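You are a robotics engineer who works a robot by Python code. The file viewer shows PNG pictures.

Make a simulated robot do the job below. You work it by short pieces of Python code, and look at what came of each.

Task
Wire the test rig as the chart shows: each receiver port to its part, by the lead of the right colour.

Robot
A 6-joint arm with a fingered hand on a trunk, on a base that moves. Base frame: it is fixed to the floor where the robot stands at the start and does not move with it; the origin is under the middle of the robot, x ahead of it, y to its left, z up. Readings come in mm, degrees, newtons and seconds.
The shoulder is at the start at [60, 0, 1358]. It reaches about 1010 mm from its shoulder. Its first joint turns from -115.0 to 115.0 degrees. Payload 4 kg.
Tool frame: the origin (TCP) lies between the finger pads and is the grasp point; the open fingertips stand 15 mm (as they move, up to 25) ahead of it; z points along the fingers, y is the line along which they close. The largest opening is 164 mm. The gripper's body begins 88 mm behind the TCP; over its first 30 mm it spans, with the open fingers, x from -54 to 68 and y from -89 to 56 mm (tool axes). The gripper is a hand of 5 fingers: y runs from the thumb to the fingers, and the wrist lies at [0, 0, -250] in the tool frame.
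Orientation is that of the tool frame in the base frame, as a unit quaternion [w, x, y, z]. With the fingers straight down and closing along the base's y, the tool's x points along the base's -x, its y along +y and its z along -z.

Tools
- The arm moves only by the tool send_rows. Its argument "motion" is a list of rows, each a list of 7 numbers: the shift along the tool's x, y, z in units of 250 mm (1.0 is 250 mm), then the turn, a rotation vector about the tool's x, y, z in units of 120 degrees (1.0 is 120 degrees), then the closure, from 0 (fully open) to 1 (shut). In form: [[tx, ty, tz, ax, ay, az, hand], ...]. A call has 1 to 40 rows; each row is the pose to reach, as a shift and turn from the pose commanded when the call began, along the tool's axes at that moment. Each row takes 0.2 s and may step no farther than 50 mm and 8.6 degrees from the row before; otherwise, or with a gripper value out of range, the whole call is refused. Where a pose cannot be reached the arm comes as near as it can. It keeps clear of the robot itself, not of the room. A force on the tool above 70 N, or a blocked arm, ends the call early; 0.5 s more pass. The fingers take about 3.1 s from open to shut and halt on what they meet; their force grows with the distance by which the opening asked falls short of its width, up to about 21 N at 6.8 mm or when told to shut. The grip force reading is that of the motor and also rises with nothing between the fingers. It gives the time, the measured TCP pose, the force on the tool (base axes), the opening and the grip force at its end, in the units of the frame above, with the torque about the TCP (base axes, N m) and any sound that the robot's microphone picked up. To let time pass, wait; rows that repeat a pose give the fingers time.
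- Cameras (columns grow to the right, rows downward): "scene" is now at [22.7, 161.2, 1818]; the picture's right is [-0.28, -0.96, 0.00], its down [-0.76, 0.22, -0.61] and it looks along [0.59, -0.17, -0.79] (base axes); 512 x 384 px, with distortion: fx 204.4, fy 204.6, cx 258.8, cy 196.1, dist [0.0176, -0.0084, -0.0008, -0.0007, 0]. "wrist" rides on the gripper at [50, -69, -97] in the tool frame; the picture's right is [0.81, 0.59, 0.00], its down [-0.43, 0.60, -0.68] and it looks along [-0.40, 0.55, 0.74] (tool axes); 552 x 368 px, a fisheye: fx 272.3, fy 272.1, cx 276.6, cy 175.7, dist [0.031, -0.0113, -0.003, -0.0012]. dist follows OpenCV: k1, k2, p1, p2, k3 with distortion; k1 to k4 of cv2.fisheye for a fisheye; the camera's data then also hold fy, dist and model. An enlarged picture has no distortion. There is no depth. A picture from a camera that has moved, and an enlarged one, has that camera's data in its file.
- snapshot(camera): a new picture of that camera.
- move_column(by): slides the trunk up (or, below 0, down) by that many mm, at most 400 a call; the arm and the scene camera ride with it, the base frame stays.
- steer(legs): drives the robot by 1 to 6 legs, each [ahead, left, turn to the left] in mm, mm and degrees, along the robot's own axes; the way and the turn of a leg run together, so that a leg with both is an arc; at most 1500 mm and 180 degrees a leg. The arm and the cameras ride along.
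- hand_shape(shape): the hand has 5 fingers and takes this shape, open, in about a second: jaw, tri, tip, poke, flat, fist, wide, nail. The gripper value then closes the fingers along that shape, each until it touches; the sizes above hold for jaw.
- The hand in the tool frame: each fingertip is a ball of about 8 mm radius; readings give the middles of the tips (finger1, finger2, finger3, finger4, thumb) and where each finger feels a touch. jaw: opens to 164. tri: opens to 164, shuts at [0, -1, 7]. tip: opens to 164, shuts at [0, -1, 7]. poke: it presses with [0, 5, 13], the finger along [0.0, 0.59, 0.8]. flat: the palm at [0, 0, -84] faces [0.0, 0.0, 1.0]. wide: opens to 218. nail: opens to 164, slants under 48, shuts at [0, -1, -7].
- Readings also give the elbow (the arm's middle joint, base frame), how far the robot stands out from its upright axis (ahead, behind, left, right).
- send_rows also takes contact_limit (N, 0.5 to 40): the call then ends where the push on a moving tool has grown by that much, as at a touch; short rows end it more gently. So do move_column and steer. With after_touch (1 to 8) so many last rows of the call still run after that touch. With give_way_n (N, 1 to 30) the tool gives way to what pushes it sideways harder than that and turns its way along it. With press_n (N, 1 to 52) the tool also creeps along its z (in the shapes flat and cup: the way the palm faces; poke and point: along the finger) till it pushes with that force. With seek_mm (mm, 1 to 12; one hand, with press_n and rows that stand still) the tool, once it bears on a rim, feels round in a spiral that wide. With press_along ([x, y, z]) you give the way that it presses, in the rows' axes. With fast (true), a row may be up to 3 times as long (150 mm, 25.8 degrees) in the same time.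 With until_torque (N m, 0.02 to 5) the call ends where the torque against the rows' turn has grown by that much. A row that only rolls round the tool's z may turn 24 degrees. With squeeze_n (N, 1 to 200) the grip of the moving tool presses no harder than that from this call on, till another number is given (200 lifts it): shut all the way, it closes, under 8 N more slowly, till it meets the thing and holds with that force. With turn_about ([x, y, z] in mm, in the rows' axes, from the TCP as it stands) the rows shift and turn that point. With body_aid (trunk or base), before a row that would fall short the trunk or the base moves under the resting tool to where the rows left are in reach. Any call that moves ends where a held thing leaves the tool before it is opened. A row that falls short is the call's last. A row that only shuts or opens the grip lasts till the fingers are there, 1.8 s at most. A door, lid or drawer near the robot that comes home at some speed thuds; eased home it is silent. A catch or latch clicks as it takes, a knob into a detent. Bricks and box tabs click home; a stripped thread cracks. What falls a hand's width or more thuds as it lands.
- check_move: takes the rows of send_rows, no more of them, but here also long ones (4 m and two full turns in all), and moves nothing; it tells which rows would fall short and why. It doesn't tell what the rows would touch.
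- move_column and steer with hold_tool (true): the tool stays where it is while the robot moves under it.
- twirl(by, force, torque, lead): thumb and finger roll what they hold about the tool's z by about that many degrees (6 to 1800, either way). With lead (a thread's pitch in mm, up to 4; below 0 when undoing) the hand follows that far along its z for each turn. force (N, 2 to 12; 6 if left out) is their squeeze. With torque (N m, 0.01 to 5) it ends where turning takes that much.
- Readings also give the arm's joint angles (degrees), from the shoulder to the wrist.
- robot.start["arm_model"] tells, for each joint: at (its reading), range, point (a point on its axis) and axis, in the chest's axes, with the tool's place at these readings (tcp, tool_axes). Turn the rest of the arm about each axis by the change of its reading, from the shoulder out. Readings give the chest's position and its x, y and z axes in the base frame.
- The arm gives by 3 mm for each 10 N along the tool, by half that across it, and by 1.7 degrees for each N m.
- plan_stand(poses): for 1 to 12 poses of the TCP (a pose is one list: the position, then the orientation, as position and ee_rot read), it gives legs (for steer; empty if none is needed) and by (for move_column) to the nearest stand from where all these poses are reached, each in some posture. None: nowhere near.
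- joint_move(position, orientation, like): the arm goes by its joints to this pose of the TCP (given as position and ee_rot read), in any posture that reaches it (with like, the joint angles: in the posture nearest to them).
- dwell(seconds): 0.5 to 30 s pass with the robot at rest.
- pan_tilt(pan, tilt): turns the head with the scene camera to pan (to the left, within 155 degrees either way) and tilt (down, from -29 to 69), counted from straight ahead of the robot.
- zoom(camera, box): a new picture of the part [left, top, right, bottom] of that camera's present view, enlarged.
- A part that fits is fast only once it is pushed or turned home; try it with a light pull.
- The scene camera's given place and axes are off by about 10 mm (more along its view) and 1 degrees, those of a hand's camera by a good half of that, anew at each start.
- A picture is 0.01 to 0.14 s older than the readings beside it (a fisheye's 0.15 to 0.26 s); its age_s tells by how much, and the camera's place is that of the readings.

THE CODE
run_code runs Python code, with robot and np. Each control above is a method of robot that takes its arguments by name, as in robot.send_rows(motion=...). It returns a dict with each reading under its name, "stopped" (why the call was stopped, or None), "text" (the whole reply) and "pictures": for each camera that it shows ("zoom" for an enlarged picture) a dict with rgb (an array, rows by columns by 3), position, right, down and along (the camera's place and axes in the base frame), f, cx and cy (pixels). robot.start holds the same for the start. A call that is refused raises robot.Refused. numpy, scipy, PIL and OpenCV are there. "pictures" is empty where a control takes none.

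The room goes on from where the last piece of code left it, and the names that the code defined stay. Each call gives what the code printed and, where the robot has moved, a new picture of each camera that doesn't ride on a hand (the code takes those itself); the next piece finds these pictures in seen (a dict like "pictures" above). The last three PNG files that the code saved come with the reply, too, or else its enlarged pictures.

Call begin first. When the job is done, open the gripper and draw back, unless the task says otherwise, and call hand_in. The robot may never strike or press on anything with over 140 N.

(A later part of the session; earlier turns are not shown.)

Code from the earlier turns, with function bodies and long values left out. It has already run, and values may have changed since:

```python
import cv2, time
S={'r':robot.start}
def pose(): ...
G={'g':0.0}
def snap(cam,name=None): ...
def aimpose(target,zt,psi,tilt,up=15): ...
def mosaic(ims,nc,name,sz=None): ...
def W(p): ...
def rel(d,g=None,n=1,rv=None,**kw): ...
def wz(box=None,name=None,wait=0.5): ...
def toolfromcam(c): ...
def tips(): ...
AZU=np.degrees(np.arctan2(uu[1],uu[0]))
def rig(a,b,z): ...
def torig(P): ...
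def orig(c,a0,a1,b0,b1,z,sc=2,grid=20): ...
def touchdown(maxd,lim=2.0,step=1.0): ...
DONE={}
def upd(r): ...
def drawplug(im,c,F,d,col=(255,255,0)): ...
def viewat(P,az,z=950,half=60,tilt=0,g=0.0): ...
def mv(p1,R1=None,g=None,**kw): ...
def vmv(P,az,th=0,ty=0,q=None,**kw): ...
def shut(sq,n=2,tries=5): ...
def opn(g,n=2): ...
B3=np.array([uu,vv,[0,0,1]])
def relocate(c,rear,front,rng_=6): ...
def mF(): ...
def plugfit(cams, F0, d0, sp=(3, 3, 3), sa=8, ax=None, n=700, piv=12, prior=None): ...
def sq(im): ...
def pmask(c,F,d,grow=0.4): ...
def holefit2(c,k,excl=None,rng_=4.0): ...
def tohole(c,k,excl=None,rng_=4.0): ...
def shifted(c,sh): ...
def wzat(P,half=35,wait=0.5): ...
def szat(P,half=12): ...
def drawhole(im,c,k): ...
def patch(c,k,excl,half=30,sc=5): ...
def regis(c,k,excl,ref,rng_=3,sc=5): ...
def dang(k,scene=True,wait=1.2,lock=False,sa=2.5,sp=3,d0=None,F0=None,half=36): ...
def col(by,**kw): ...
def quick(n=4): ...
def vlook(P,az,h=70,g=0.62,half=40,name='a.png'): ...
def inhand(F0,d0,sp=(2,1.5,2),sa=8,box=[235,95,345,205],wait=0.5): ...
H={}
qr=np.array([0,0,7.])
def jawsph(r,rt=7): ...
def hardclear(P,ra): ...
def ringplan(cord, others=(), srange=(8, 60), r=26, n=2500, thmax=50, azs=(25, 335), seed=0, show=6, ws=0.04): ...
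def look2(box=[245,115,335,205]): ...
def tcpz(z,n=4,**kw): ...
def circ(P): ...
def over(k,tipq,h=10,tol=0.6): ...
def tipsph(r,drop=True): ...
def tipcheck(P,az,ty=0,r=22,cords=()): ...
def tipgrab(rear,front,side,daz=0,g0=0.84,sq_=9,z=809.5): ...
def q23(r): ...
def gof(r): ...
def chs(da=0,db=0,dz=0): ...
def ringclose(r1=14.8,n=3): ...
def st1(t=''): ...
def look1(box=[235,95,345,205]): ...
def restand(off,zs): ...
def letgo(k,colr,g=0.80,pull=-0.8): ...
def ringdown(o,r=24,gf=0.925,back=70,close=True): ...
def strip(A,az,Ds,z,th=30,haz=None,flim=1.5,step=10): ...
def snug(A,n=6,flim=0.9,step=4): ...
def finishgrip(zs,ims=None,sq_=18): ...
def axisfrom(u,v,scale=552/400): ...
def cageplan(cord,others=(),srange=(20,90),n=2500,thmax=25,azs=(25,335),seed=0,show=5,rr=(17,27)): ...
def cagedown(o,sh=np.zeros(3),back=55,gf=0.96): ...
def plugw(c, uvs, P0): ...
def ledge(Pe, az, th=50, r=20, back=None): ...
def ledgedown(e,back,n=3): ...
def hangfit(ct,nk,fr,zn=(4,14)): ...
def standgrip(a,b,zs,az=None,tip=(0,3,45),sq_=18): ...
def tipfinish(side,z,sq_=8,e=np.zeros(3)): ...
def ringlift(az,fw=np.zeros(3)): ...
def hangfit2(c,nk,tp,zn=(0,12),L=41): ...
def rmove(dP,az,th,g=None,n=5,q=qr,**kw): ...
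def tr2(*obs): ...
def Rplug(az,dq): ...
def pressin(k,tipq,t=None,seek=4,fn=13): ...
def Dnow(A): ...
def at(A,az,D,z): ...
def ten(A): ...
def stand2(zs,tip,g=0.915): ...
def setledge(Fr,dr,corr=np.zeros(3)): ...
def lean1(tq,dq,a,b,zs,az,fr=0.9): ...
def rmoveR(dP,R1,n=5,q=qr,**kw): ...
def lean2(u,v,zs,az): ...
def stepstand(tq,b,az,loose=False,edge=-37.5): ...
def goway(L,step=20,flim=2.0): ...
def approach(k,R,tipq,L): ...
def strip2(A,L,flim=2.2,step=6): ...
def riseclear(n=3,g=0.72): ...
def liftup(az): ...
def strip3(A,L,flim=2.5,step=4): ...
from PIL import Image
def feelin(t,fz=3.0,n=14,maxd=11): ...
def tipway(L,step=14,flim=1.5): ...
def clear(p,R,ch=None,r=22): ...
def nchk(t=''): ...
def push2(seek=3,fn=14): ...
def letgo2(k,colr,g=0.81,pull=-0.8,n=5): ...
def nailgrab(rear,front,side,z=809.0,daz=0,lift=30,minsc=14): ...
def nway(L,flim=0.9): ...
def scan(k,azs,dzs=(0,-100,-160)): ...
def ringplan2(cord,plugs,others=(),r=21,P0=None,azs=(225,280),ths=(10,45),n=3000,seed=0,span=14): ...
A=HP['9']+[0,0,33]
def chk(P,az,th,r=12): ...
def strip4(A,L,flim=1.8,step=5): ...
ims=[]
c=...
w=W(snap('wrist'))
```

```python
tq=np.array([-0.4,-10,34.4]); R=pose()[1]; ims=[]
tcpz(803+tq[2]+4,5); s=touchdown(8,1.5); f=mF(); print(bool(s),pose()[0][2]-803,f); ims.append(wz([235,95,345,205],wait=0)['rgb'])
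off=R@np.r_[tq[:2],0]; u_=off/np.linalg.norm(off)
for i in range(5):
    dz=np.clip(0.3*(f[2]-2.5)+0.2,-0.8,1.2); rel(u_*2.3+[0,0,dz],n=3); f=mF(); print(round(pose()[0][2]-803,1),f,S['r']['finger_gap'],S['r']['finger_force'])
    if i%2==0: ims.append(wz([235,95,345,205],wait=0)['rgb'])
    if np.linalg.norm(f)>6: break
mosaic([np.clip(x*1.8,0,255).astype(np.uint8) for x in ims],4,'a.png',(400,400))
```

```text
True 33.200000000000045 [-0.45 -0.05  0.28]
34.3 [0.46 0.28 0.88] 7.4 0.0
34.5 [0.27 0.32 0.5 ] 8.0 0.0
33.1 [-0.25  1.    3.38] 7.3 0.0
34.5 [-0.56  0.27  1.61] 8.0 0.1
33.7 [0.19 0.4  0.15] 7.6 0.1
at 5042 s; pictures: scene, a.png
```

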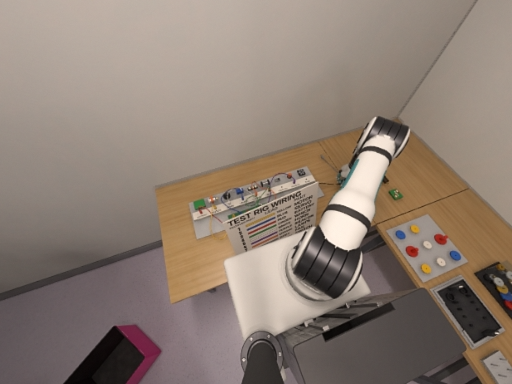

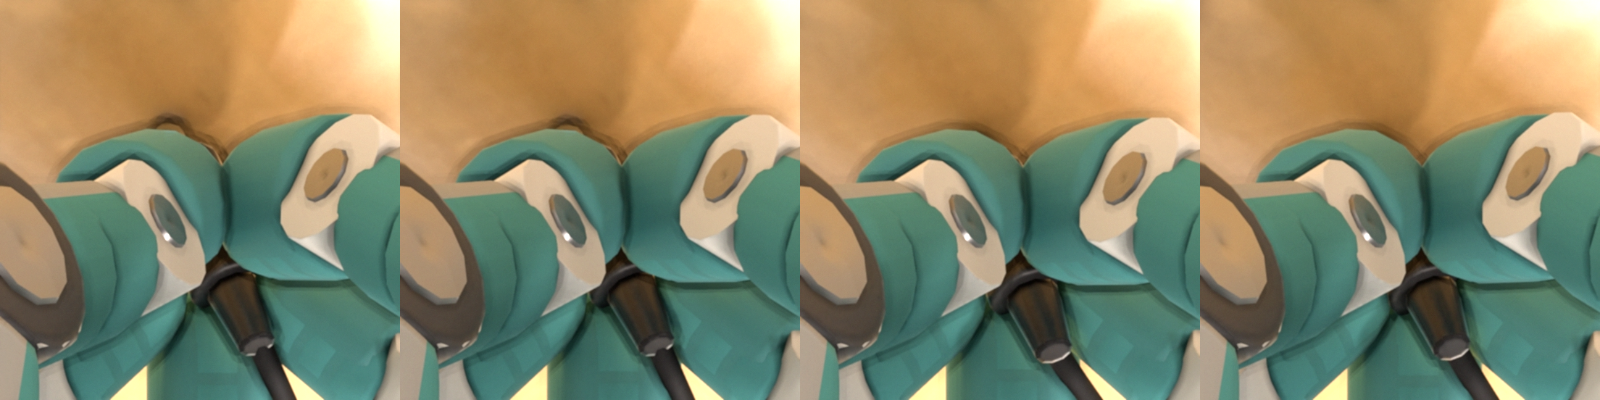

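```python
for i in range(2):
    dz=np.clip(0.3*(f[2]-2.5),-0.8,1.2); rel(u_*2.2+[0,0,dz],n=3); f=mF(); print(round(pose()[0][2]-803,1),f,S['r']['finger_gap'],S['r']['finger_force'])
c0=wz([245,115,335,205],wait=0); shut(18); H['tipz']=pose()[0][2]-803; rel([0,0,16],n=4); c=wz([245,115,335,205]); H['c']=c; st1('held'); print(H['tipz'],mF()); mosaic([np.clip(x['rgb']*1.8,0,255).astype(np.uint8) for x in (c0,c)],2,'a.png',(800,800))
```

```text
34.7 [-0.08  0.8   2.83] 6.9 0.0
32.8 [-0.06  0.21  1.84] 7.9 0.1
shut gap 3.6 ff 17.6 f2 [7.5 9.3 7. ] f3 [-6.1  9.1  7.4]
[[4.5, -1.3, 6.6], [4.3, 7.4, 6.0], [-4.7, 5.9, 6.9], [-4.6, -0.3, 7.9], [-0.2, -4.5, 7.2]] [ 0.04 -0.73  1.8 ]
held None 3.5 17.6 [[5.1, -1.1, 5.8], [5.0, 7.4, 6.1], [-4.7, 6.3, 7.0], [-5.3, -0.7, 6.9], [0.0, -4.0, 6.4]] [[7.5, 9.3, 7.0], [-0.1, -8.8, 7.1]]
33.10000000000002 [0.34 0.08 0.39]
at 5047 s; pictures: scene, a.png
```

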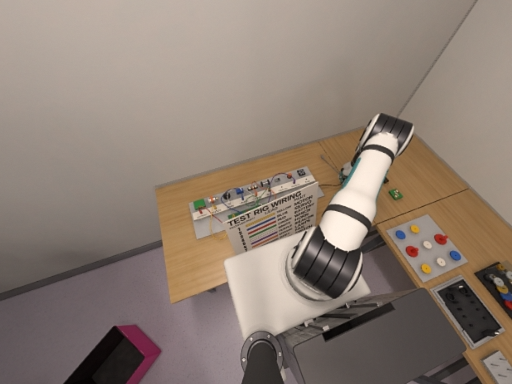

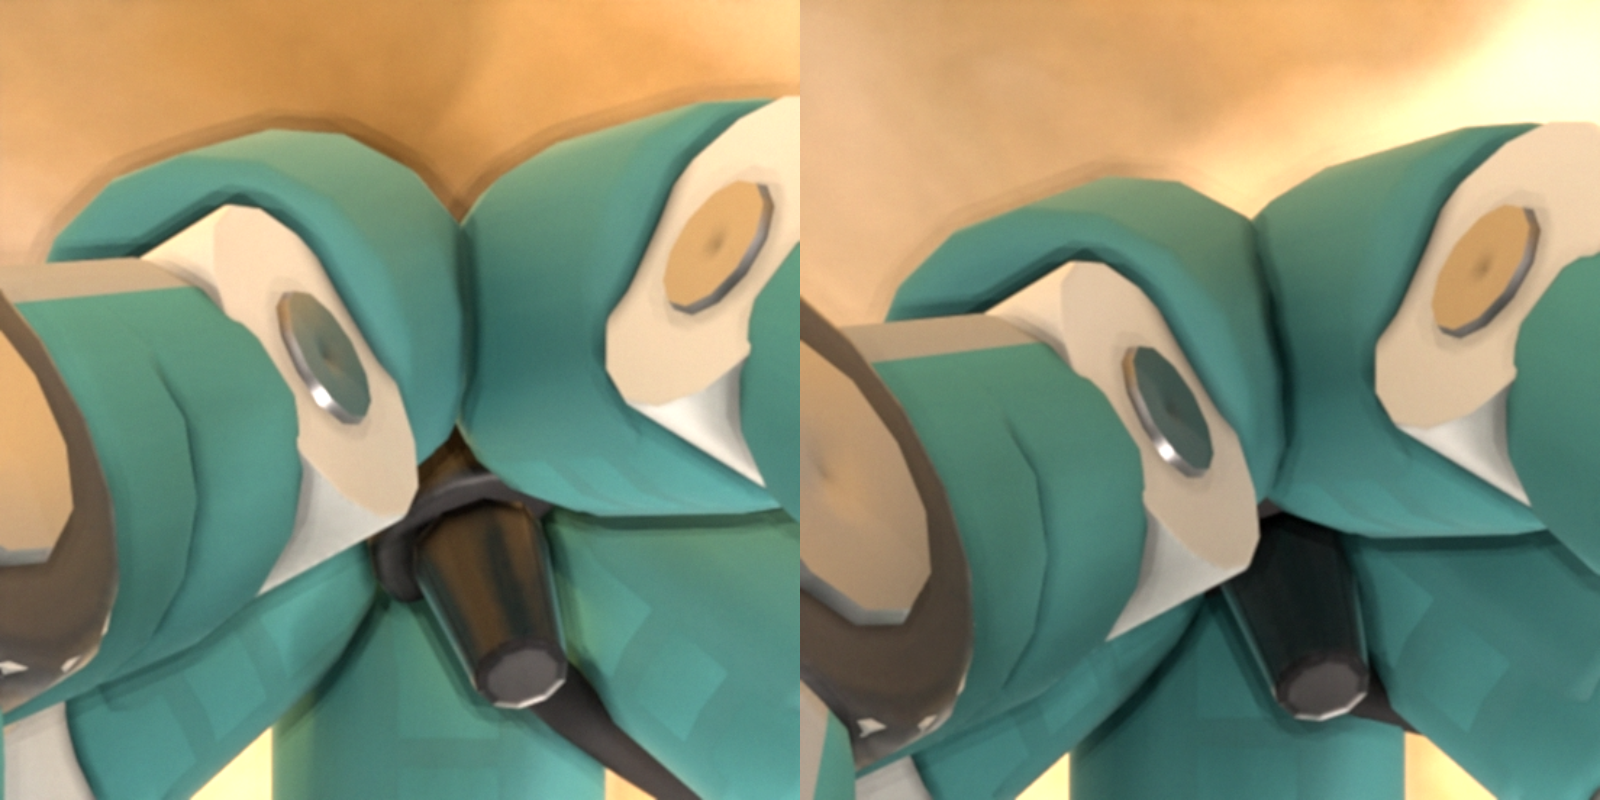

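```python
H['tipz']=33.5; tipq,dq=axisfrom(261,341.5); S['heard']=None
L=[((-10,-465,930),267),(tuple(torig(at(A,-75,335,1010)).round()),262),(tuple(torig(at(A,-48,335,1050)).round()),250),(tuple(torig(at(A,-20,335,1070)).round()),225),(tuple(torig(at(A,15,335,1070)).round()),200)]
goway(L,step=16)
c=szat(rig(130,-130,900),45)
goway([((258,-85,985),190),((245,-110,925),182)],step=12)
c2=szat(rig(130,-130,880),45); w=wz([0,0,551,367],wait=0); mosaic([c['rgb'],c2['rgb'],w['rgb']],3,'a.png',(560,440))
```

```text
neck [ 2.1  3.1 -8.5] ring [0.3 1.6 6.7] tip [-1.7 -0.  33.5] tilt 8.4
(-10, -465, 930) 267 [ 0.01  0.16 -0.15] 18.0 None None
(np.float64(78.0), np.float64(-441.0), np.float64(1010.0)) 262 [-0.06  0.23 -0.07] 17.7 None None
(np.float64(184.0), np.float64(-356.0), np.float64(1050.0)) 250 [ 0.27 -0.31 -0.19] 17.7 None None
(np.float64(245.0), np.float64(-241.0), np.float64(1070.0)) 225 [ 0.06 -0.23  0.01] 18.2 None None
(np.float64(251.0), np.float64(-85.0), np.float64(1070.0)) 200 [-0.39 -0.33 -0.05] 17.7 None None
(258, -85, 985) 190 [-0.01  0.26 -0.03] 17.8 None None
(245, -110, 925) 182 [-0.27  0.28 -0.23] 17.7 None None
at 5066 s; pictures: scene, b.png, a.png
```

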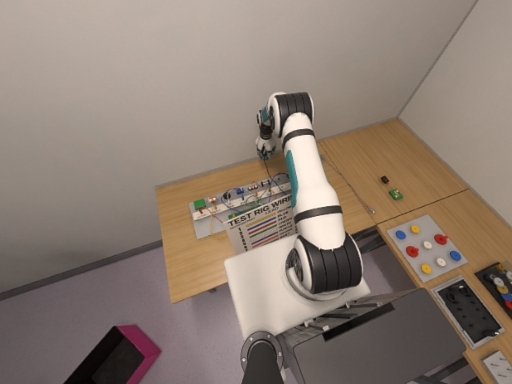

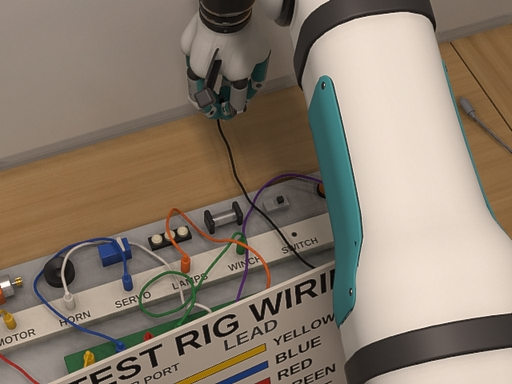

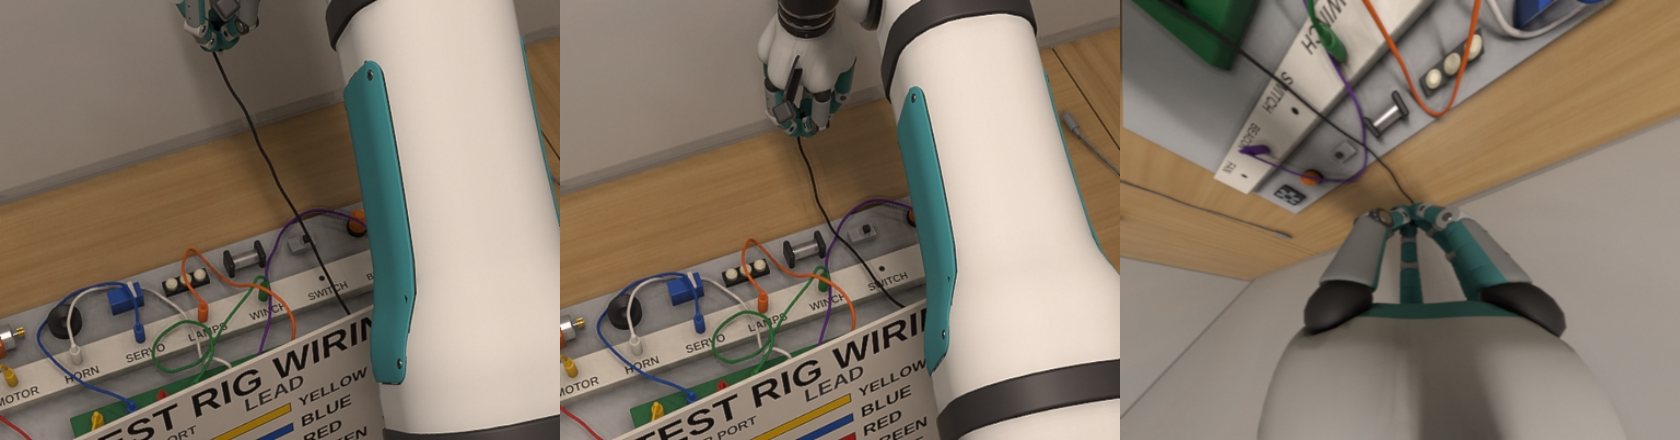

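```python
goway([((215,-165,912),176),((150,-175,905),168)],step=10)
c=szat(rig(130,-130,870),32)
goway([((95,-158,900),165)],step=10)
c2=szat(rig(130,-130,870),32); w=wz([120,0,480,360],wait=0); mosaic([c['rgb'],c2['rgb'],w['rgb']],3,'a.png',(560,480)); scan('SWITCH',(150,165,180),(0,))
```

```text
(215, -165, 912) 176 [-0.31 -0.25 -0.24] 18.2 None None
(150, -175, 905) 168 [0.54 0.38 0.02] 18.0 None None
(95, -158, 900) 165 [ 0.12 -0.32 -0.12] 18.4 None None
0 150 [([23.0, 14.0, -13.0], 42.3, 106.0), ([29.0, 12.0, -19.0], 47.1, 90.0)]
0 165 [([24.0, 17.0, -30.0], 43.8, 109.0), ([29.0, 15.0, -35.0], 48.6, 93.0)]
0 180 [([23.0, 21.0, -44.0], 45.7, 103.0), ([27.0, 18.0, -48.0], 50.5, 98.0)]
at 5073 s; pictures: scene, b.png, a.png
```

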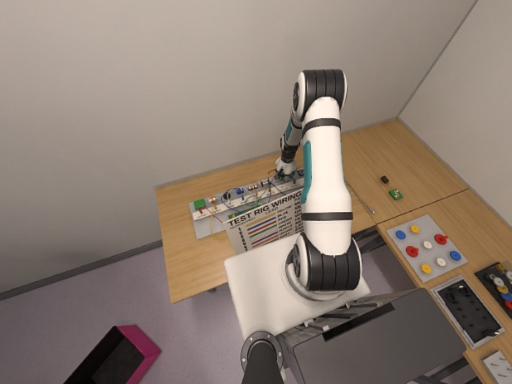

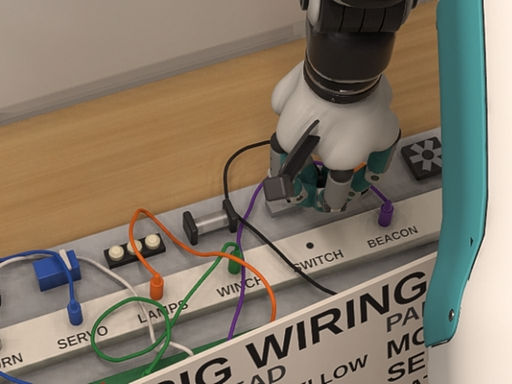

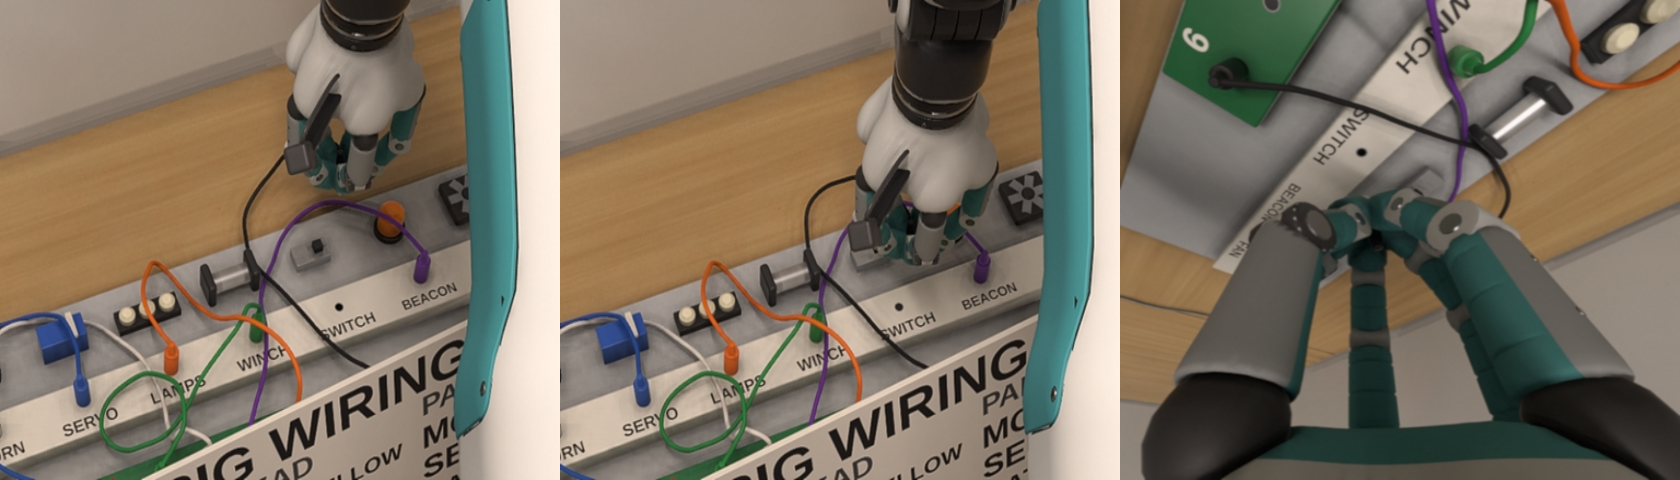

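```python
c=wz([245,115,335,205]); Image.fromarray(np.clip(cv2.resize(c['rgb'],(400,400))*1.8,0,255).astype(np.uint8)).save('c.png')
t=approach('SWITCH',Rplug(165,dq),tipq,[(87,-156,858),(86,-153,841)])
```

```text
(87, -156, 858) [ 0.06  0.15 -0.53] None
(86, -153, 841) [-0.13 -0.1  -0.36] None
tip [-0.   0.1 15.9] hole 69
at 5077 s; pictures: scene, c.png, a.png
```

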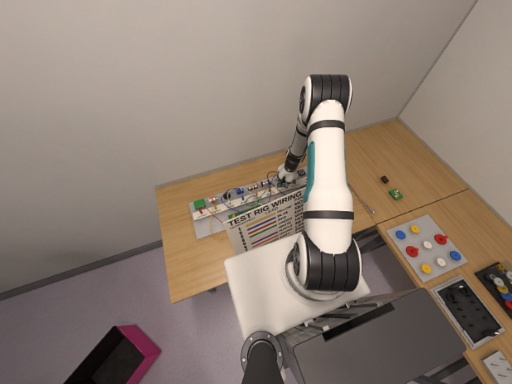

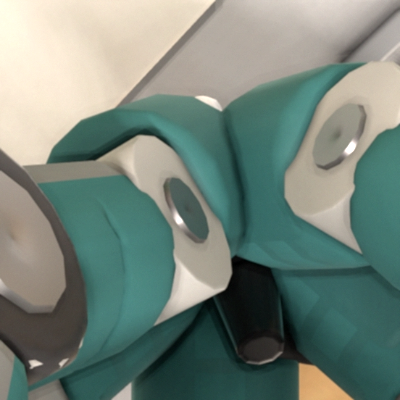

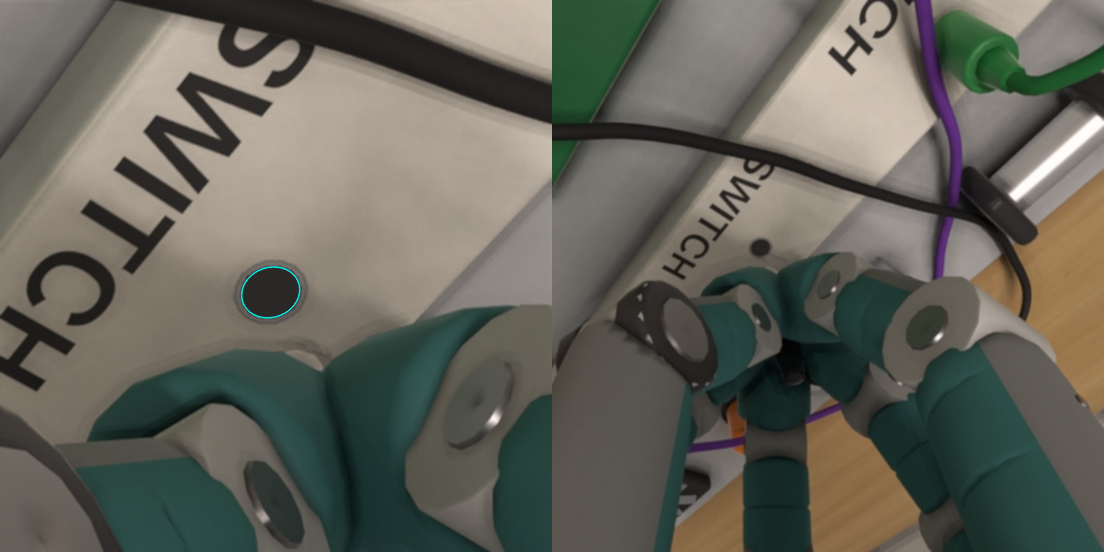

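```python
c=wz([245,115,335,205]); H['c']=c; Image.fromarray(np.clip(cv2.resize(c['rgb'],(800,800))*1.5,0,255).astype(np.uint8)).save('c.png'); st1()
out=hangfit2(c,(361.6,479),(289,146),zn=(-12,-2),L=42); print(tipq)
```

```text
None 3.6 18.0 [[4.1, -0.7, 5.3], [5.2, 7.0, 5.8], [-4.8, 5.8, 6.9], [-4.8, -1.1, 7.3], [0.7, -4.3, 7.1]] [[7.5, 9.3, 7.0], [0.0, -7.9, 5.4]]
neck [  3.4   0.7 -12. ] tip [ 1.1 -3.  29.8] d [-0.05 -0.09  0.99] | world tip [  82.5 -149.9  845.3] dir [ 0.02  0.05 -1.  ]
neck [  2.4   2.5 -10. ] tip [ 0.5 -1.9 31.7] d [-0.05 -0.1   0.99] | world tip [  83.7 -150.7  843.4] dir [ 0.    0.06 -1.  ]
neck [ 1.5  4.3 -8. ] tip [-0.2 -0.7 33.7] d [-0.04 -0.12  0.99] | world tip [  84.8 -151.5  841.6] dir [-0.01  0.08 -1.  ]
neck [ 0.5  6.1 -6. ] tip [-0.9  0.4 35.6] d [-0.03 -0.14  0.99] | world tip [  85.9 -152.2  839.7] dir [-0.02  0.09 -1.  ]
neck [-0.5  8.  -4. ] tip [-1.6  1.5 37.5] d [-0.02 -0.15  0.99] | world tip [  87.1 -153.   837.8] dir [-0.04  0.1  -0.99]
neck [-1.5  9.8 -2. ] tip [-2.2  2.6 39.4] d [-0.02 -0.17  0.99] | world tip [  88.2 -153.8  836. ] dir [-0.05  0.11 -0.99]
[-1.71 -0.04 33.5 ]
at 5077 s; pictures: scene, c.png
```

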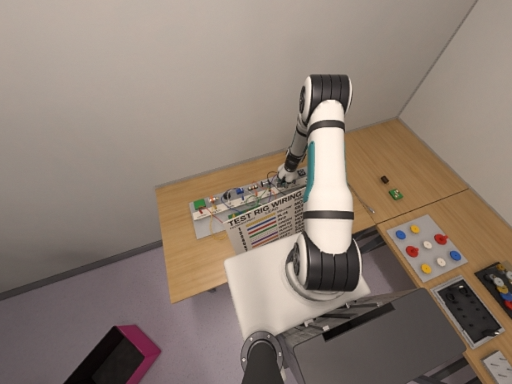

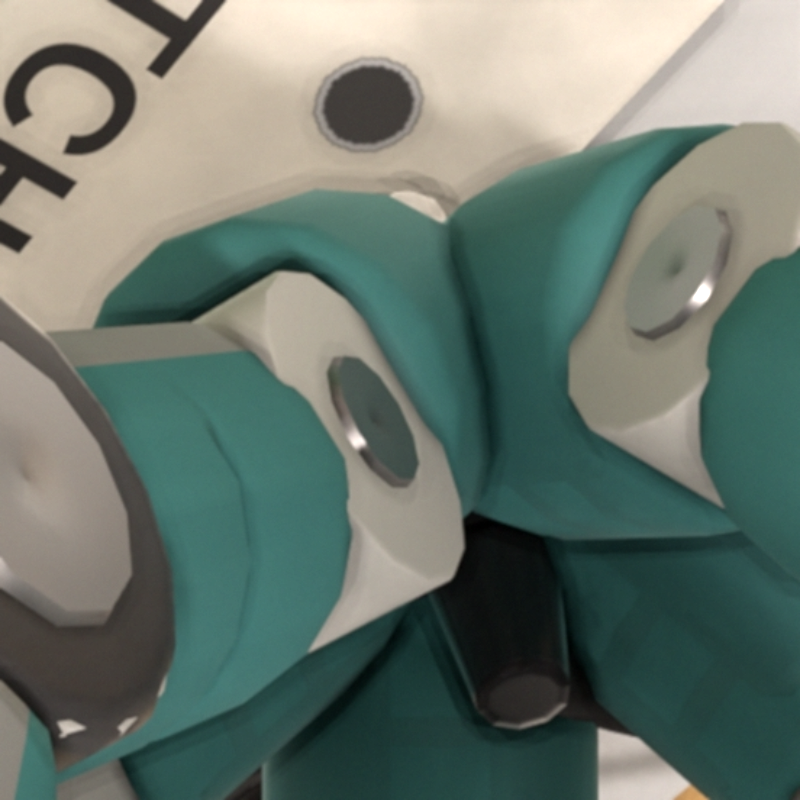

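```python
tipq=np.array([-0.6,-0.5,33.7]); t,_=over('SWITCH',tipq,h=12)
dd,f=feelin(t)
ok=S['heard'] is not None
if not ok: ok=push2(seek=(0 if dd>3 else 3))
c=wz([190,30,430,270],'a.png')
```

```text
tip [-0.2  1.3 15.8] hole 69
tip [ 1.  -1.5 10.6] hole 74
tip [ 0.1  0.4 12.9] hole 70
-2.0 [-0.23  0.34 -0.21] None
-1.0 [-0.38  0.04  1.16] None
-1.1 [ 0.06 -0.95  2.07] None
-1.1 [-0.11 -0.13  2.03] None
1.7 [-0.37 -0.67  4.13] None
   >> heard: snap
stopped in row 3: it sank and bears again, or is held from two sides; the commanded pose is now the measured one depth 7.3 [-1.08  0.66 -5.6 ] [-1.02 -0.67  6.33] heard: snap 3.8 17.6
at 5092 s; pictures: scene, a.png
```

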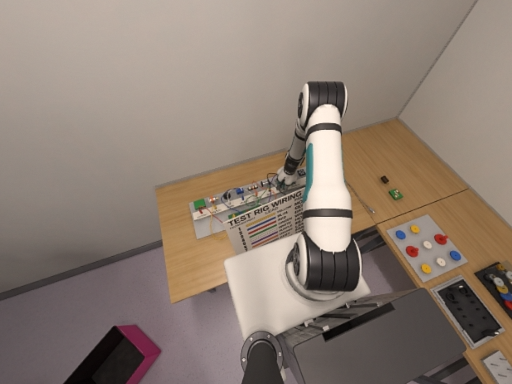

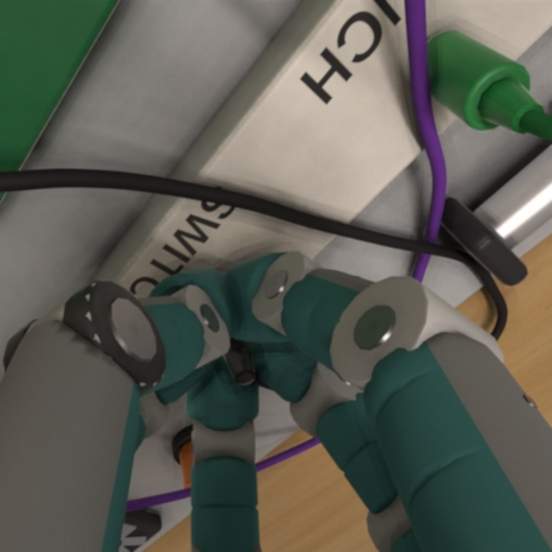

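```python
letgo2('SWITCH','black',g=0.81); Image.fromarray(np.array(Image.open('a.png'))).save('c.png'); riseclear(2); print(DONE)
goway([((70,-300,1030),150),((-20,-440,1040),130)],step=30); s=szat(rig(100,-130,850),30)
p,R=aimpose(rig(10,-510,805),1080,AZU+130-90,0,up=14); mv(p,R,g=0.0); wT=W(snap('wrist')); im=orig(wT,-260,260,-620,-400,806,sc=2,grid=40); Image.fromarray(np.ascontiguousarray(np.rot90(im,-1))).save('o.png')
```

```text
pull [-2.62  0.56 -2.74] tcp z 851.4 None
open [-0.12 -0.15 -0.03] None
None [-0.3   0.16 -0.01] None None
None [-0.17 -0.13 -0.23] None None
None [-0.05  0.38 -0.12] None None
None [0.23 0.19 0.5 ] None None
None [ 0.09 -0.04  0.06] None None
clear [ 0.08  0.32 -0.4 ]
{'5': 'white', 'BATTERY': 'red', '3': 'red', 'HORN': 'white', 'SERVO': 'blue', '2': 'blue', 'WINCH': 'green', '4': 'green', 'MOTOR': 'yellow', '1': 'yellow', '6': 'purple', 'BEACON': 'purple', '7': 'orange', 'LAMPS': 'orange', '9': 'black', 'SWITCH': 'black'}
(70, -300, 1030) 150 [ 0.01  0.07 -0.26] 0.1 None None
(-20, -440, 1040) 130 [0.12 0.26 0.18] 0.0 None None
at 5119 s; pictures: scene, c.png, b.png, o.png
```

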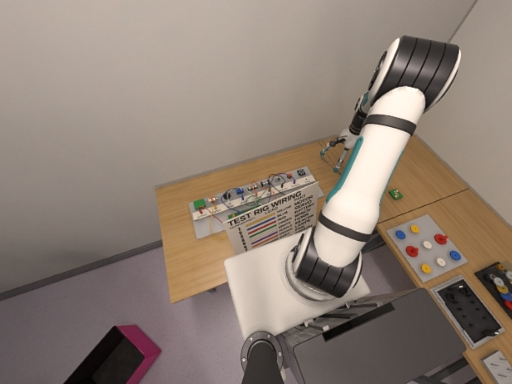

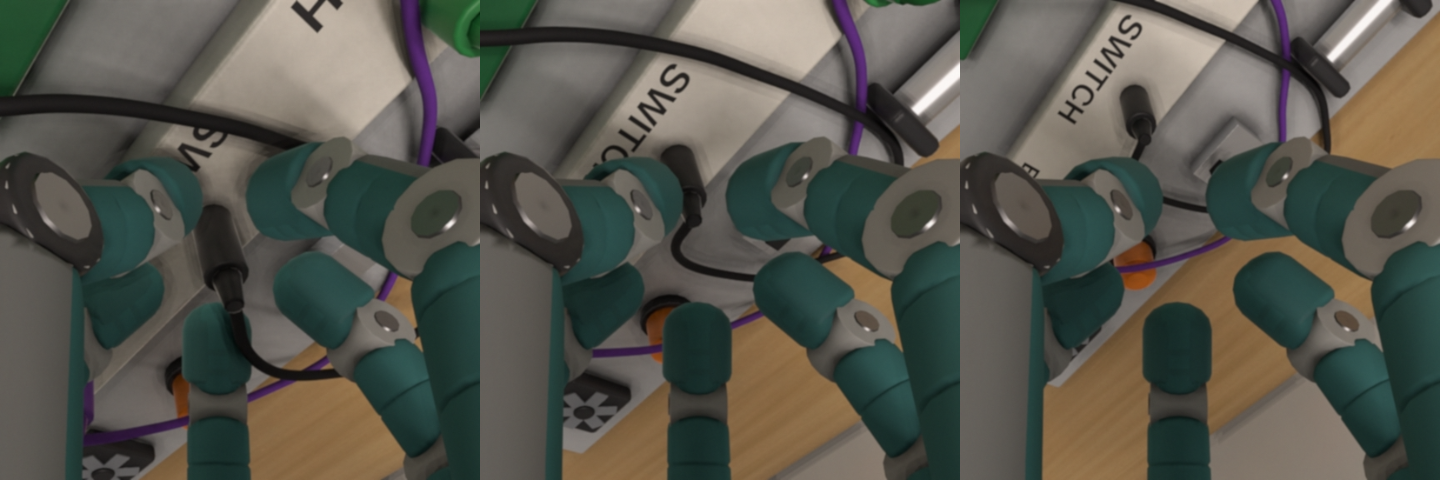

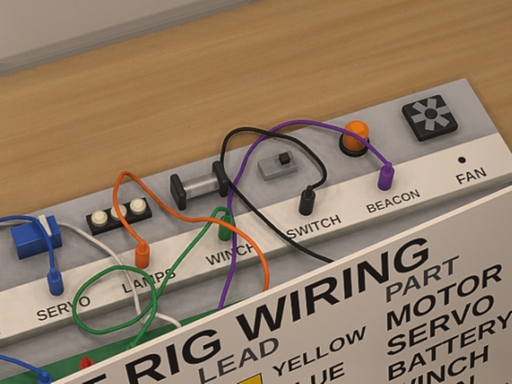

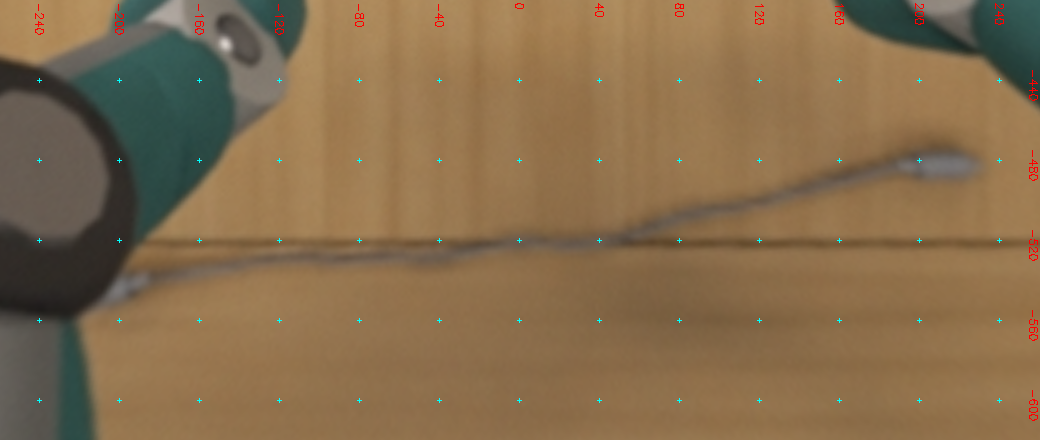

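```python
c=viewat(rig(-250,-555,806),200,z=980,half=100,g=0.0); im2=orig(c,-380,-150,-660,-470,807,sc=3,grid=20); Image.fromarray(im2).save('a.png')
c=viewat(rig(-205,-547,806),200,z=930,half=50,g=0.0); Image.fromarray(orig(c,-245,-165,-587,-507,809,sc=6,grid=10)).save('c.png')
```

```text
at 5125 s; pictures: scene, a.png, c.png
```

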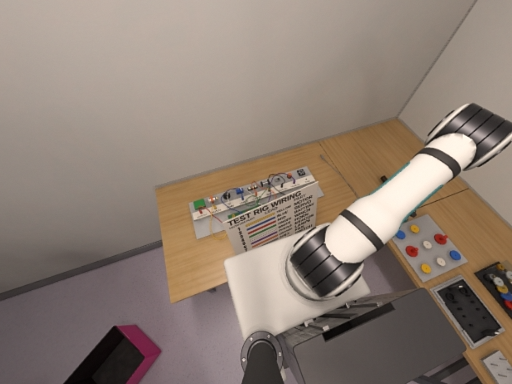

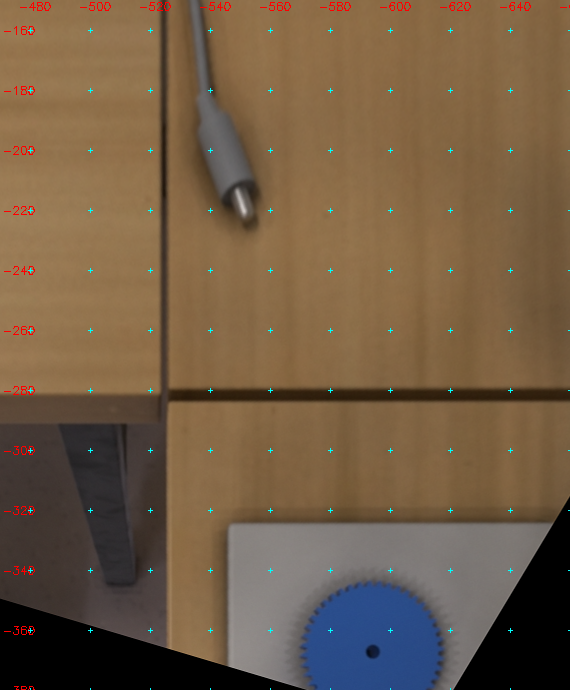

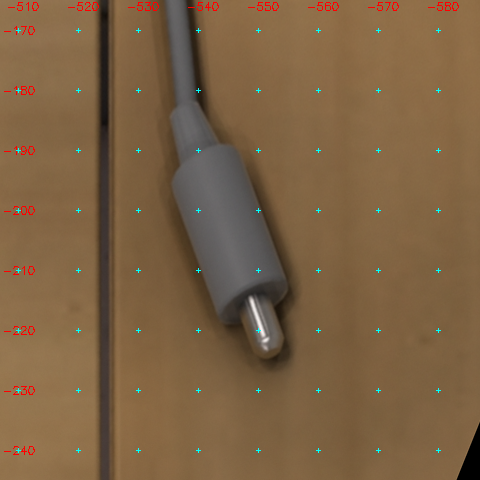

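```python
rg_,fg_=relocate(c,(-191.5,-541),(-214,-549),3); S['heard']=None
opn(0.6,2); upd(robot.hand_shape(shape='nail')); G['g']=0.0
azp=np.degrees(np.arctan2(fg_[1]-rg_[1],fg_[0]-rg_[0]))%360; daz=277.5-(azp+90); print(azp,daz)
nailgrab(rg_,fg_,-1,daz=daz); print(torig(tips()).round(0))
```

```text
found [-192.46 -541.03] [-215.03 -549.18] 31
199.86323639694402 -12.36323639694399
hand az 277.5 [ 0.  -2.  -6.8] {'q': array([  70.,   79.,   71.,    0.,   30., -167.]), 'm': 4.5, 'chart': 249.0, 'wall': 497.0, 'table': -12.8}
(array([-192.44, -541.4 ]), array([-214.76, -550.2 ])) 16 [  0.78  -0.76 -25.87]
None [811.7 808.6 808.9 813.3 808. ] [False, False, False, False, False] [-0.2, 0.4, 0.4]
None [810.1 808.3 808.5 811.7 808.2] [False, True, True, False, True] [-0.1, 0.6, 2.9]
lift None 11.6 4.8 [None, [7.7, 5.1, -7.6], [-7.6, 4.9, -7.5], None, [0.0, -8.2, -6.6]] [[8.3, 11.7, -7.6], [-0.1, -12.1, -7.8]]
in hand: centre [-0.9 -0.5 -6.1] pitch 1.0 d [1.   0.02 0.01] inl 20 gap 11.6 ff 4.7
[[-300. -591.  831.]
 [-215. -535.  838.]
 [-199. -534.  839.]
 [-108. -564.  828.]
 [-203. -558.  839.]]
at 5146 s; pictures: scene, a.png
```

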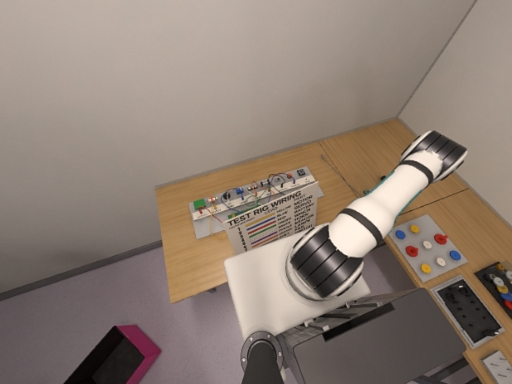

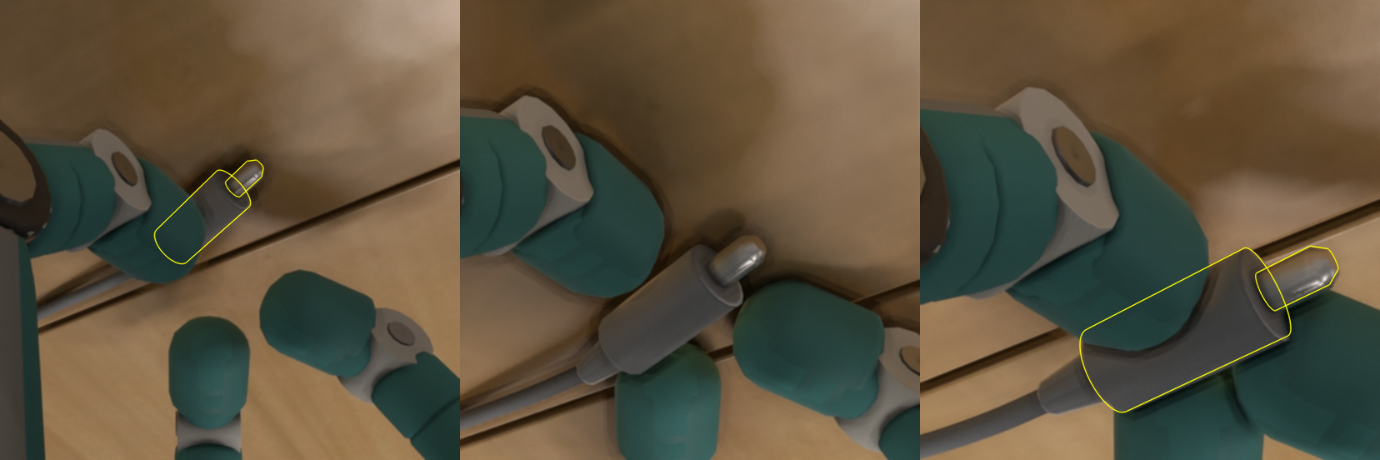

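```python
nway([((-205,-535,855),272),((-228,-490,855),255),((-248,-435,850),225),((-250,-395,848),185),((-220,-360,848),135),((-150,-345,852),105)])
c=szat(rig(30,-420,810),45); w=W(snap('wrist'))
nway([((-60,-338,862),98),((20,-335,864),104),((84,-321,862),110),((72,-323,848),110)])
im1=inhand([12,-1,-7],[1,0,0],box=[225,100,335,210],wait=0.5); p,R=toolfromcam(H['c']); F=p+R@H['F']; d=R@H['d']; print('front',torig(F),'rear',torig(F-24*d),B3@d); print(torig(tips()).round(0))
w2=W(snap('wrist')); mosaic([c['rgb'],w['rgb'],im1,w2['rgb']],2,'a.png',(640,460))
```

```text
(-205, -535, 855) [ 0.23 -0.16 -0.53] 11.5 None None
(-228, -490, 855) [-0.37 -0.08 -0.46] 11.5 None None
(-248, -435, 850) [-0.18 -0.2  -0.37] 12.5 None None
(-250, -395, 848) [ 0.02 -0.03 -0.19] 12.7 None None
(-220, -360, 848) [ 0.09 -0.02 -0.35] 12.7 None None
(-150, -345, 852) [ 0.09 -0.37 -0.43] 12.8 None None
(-60, -338, 862) [ 0.15 -0.54 -0.08] 12.7 None None
(20, -335, 864) [ 0.    0.14 -0.23] 12.7 None None
(84, -321, 862) [ 0.22 -0.26  0.05] 12.6 None None
(72, -323, 848) [-0.45 -0.07  0.27] 12.6 None None
in hand: centre [-1.3 -0.8 -5.8] pitch 13.0 d [0.96 0.2  0.22] inl 18 gap 12.6 ff 5.5
front [  84.22 -322.83  844.78] rear [  61.08 -326.24  850.18] [ 0.96  0.14 -0.22]
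[[ 157. -259.  841.]
 [  85. -332.  849.]
 [  71. -337.  849.]
 [ -24. -328.  838.]
 [  70. -311.  850.]]
at 5174 s; pictures: scene, b.png, a.png
```

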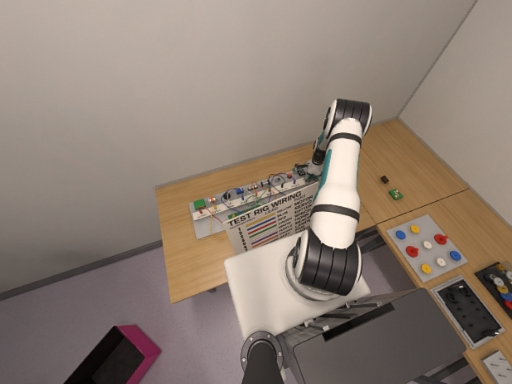

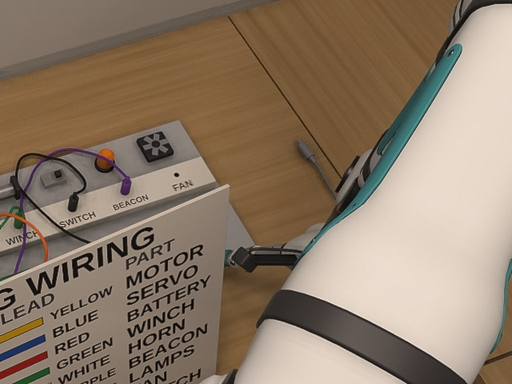

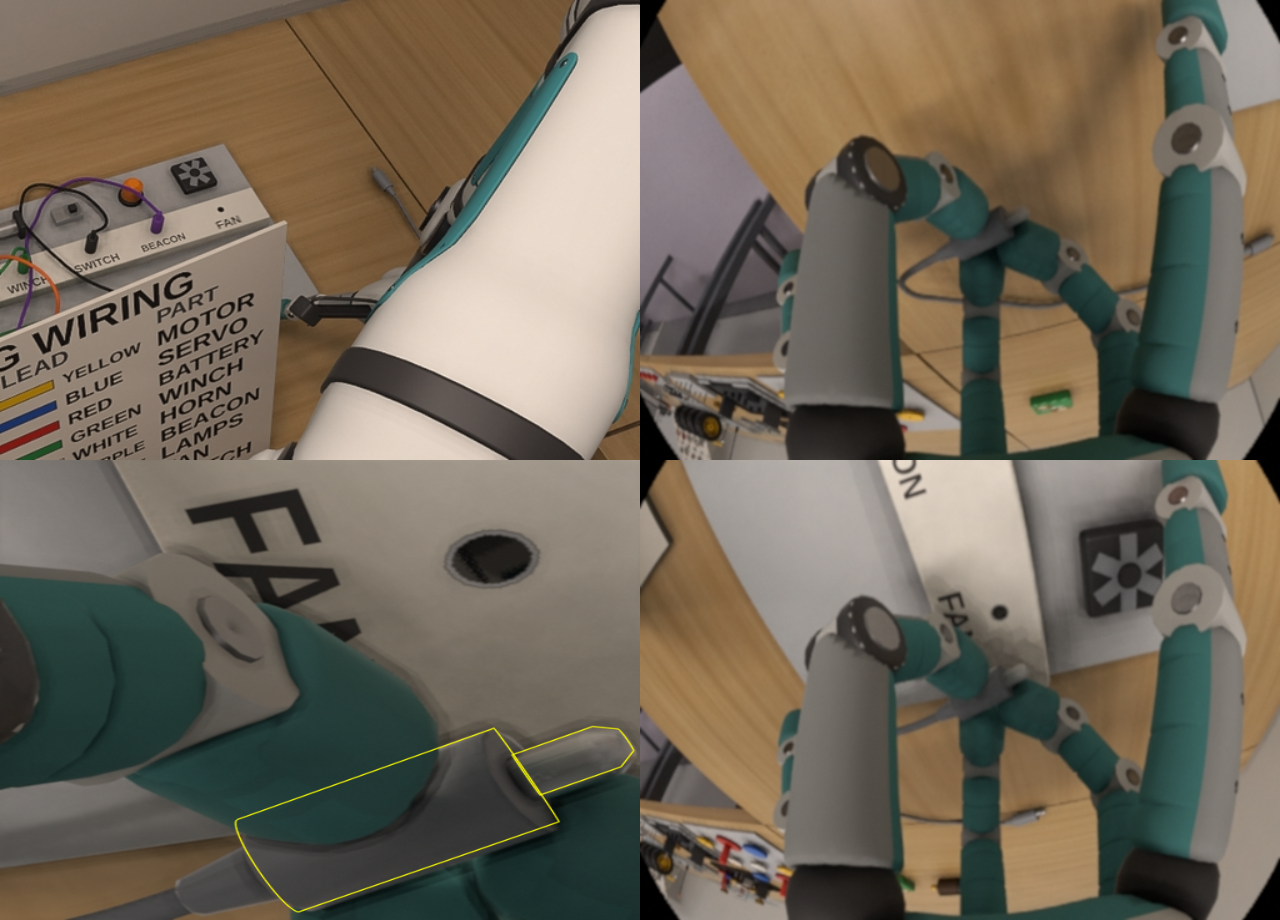

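```python
cr=B3.T@np.array([0.5,0.0,0]); Fr=F+cr; Fr[2]=831.8; dr=d.copy(); dr[2]=0; dr/=np.linalg.norm(dr)
F,d=setledge(Fr,dr,cr); print(S['heard'])
c_b=wzat(F-16*d,40,0); rel([0,0,40],n=3)
upd(robot.hand_shape(shape='jaw')); G['g']=0.0; opn(0.6,3)
cc=viewat(F-16*d,25,z=915,half=40,g=0.6)
F2,d2,inl=plugfit([c_b,cc],F,d,sp=(3,4,3),sa=12); print('front',torig(F2),'rear',torig(F2-24*d2),'neck',torig(F2-33*d2),B3@d2,inl)
mosaic([drawplug(c_b['rgb'].copy(),c_b,F2,d2),drawplug(cc['rgb'].copy(),cc,F2,d2)],2,'b.png')
```

```text
False [[  85.1 -331.   832.9]
 [  70.8 -336.9  833.3]
 [  69.4 -310.6  834. ]] [ 0.25  0.23 -0.09]
front [  86.79 -318.11  831.96] rear [  63.4  -323.46  831.96] neck [  54.62 -325.46  831.96] [0.97 0.22 0.  ] 47
None
front [  86.75 -318.28  831.58] rear [  63.36 -323.66  831.83] neck [  54.59 -325.68  831.92] [ 0.97  0.22 -0.01] 61
at 5194 s; pictures: scene, a.png, b.png
```

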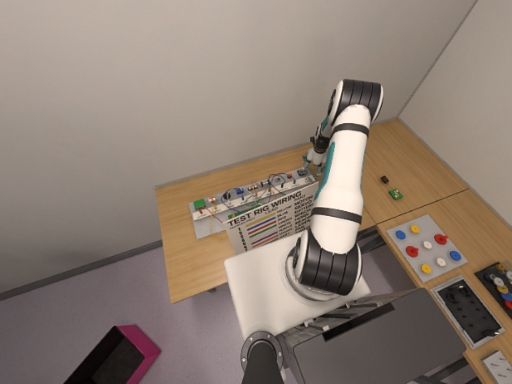

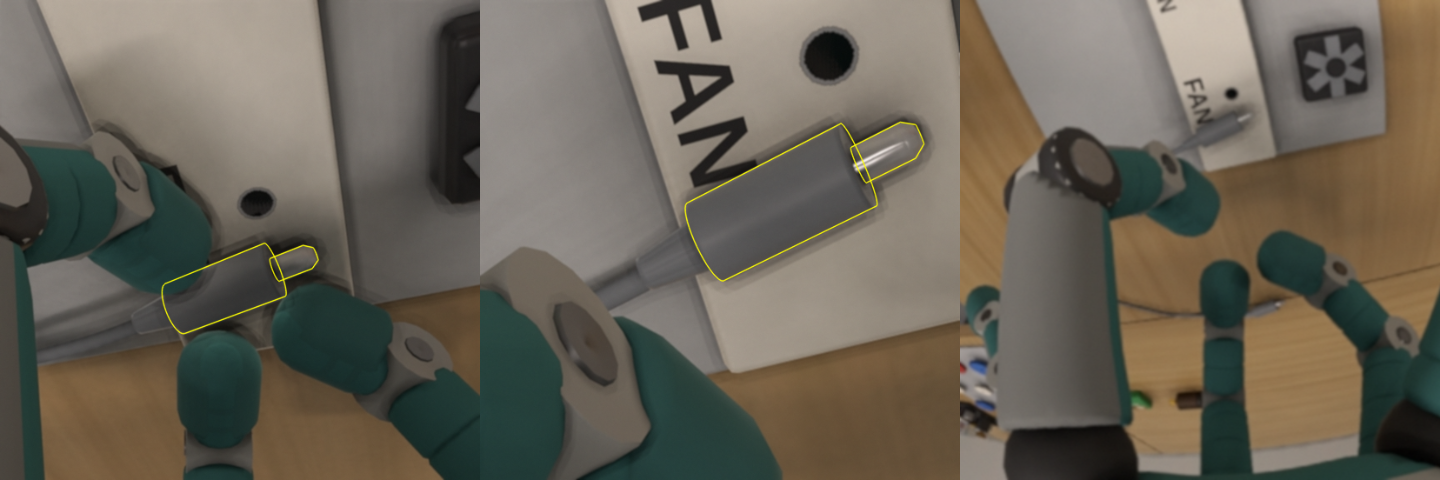

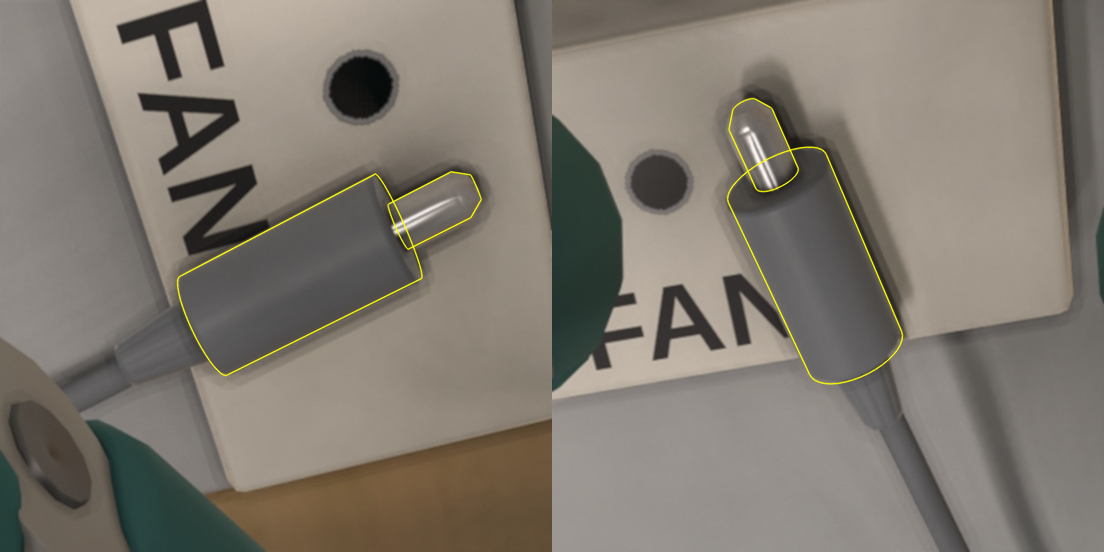

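```python
d=d2.copy(); d[2]=0; d/=np.linalg.norm(d); Pe=F2-33*d2-7.5*d; Pe[2]=822.5; azl=9; print(torig(Pe))
im0=ledge(Pe,azl,th=50,r=21); im1=ledgedown(H['e'],-d); print(torig(tips()).round(1)); mosaic([im0,im1],2,'a.png')
```

```text
[  47.28 -327.36  822.5 ]
{'q': array([ 54.,  77.,  94., 110.,  47.,  11.]), 'm': 34.5, 'chart': 85.0, 'wall': 275.0, 'table': 14.3}
rest [  1.47  -2.89 -24.65]
False -0.9 [0.08 0.05 0.18] None
[[  67.8 -348.   839.8]
 [  49.  -341.4  821.6]
 [  45.  -317.3  821.2]
 [  60.5 -306.3  840.5]
 [  73.7 -326.1  851.1]]
at 5204 s; pictures: scene, a.png
```

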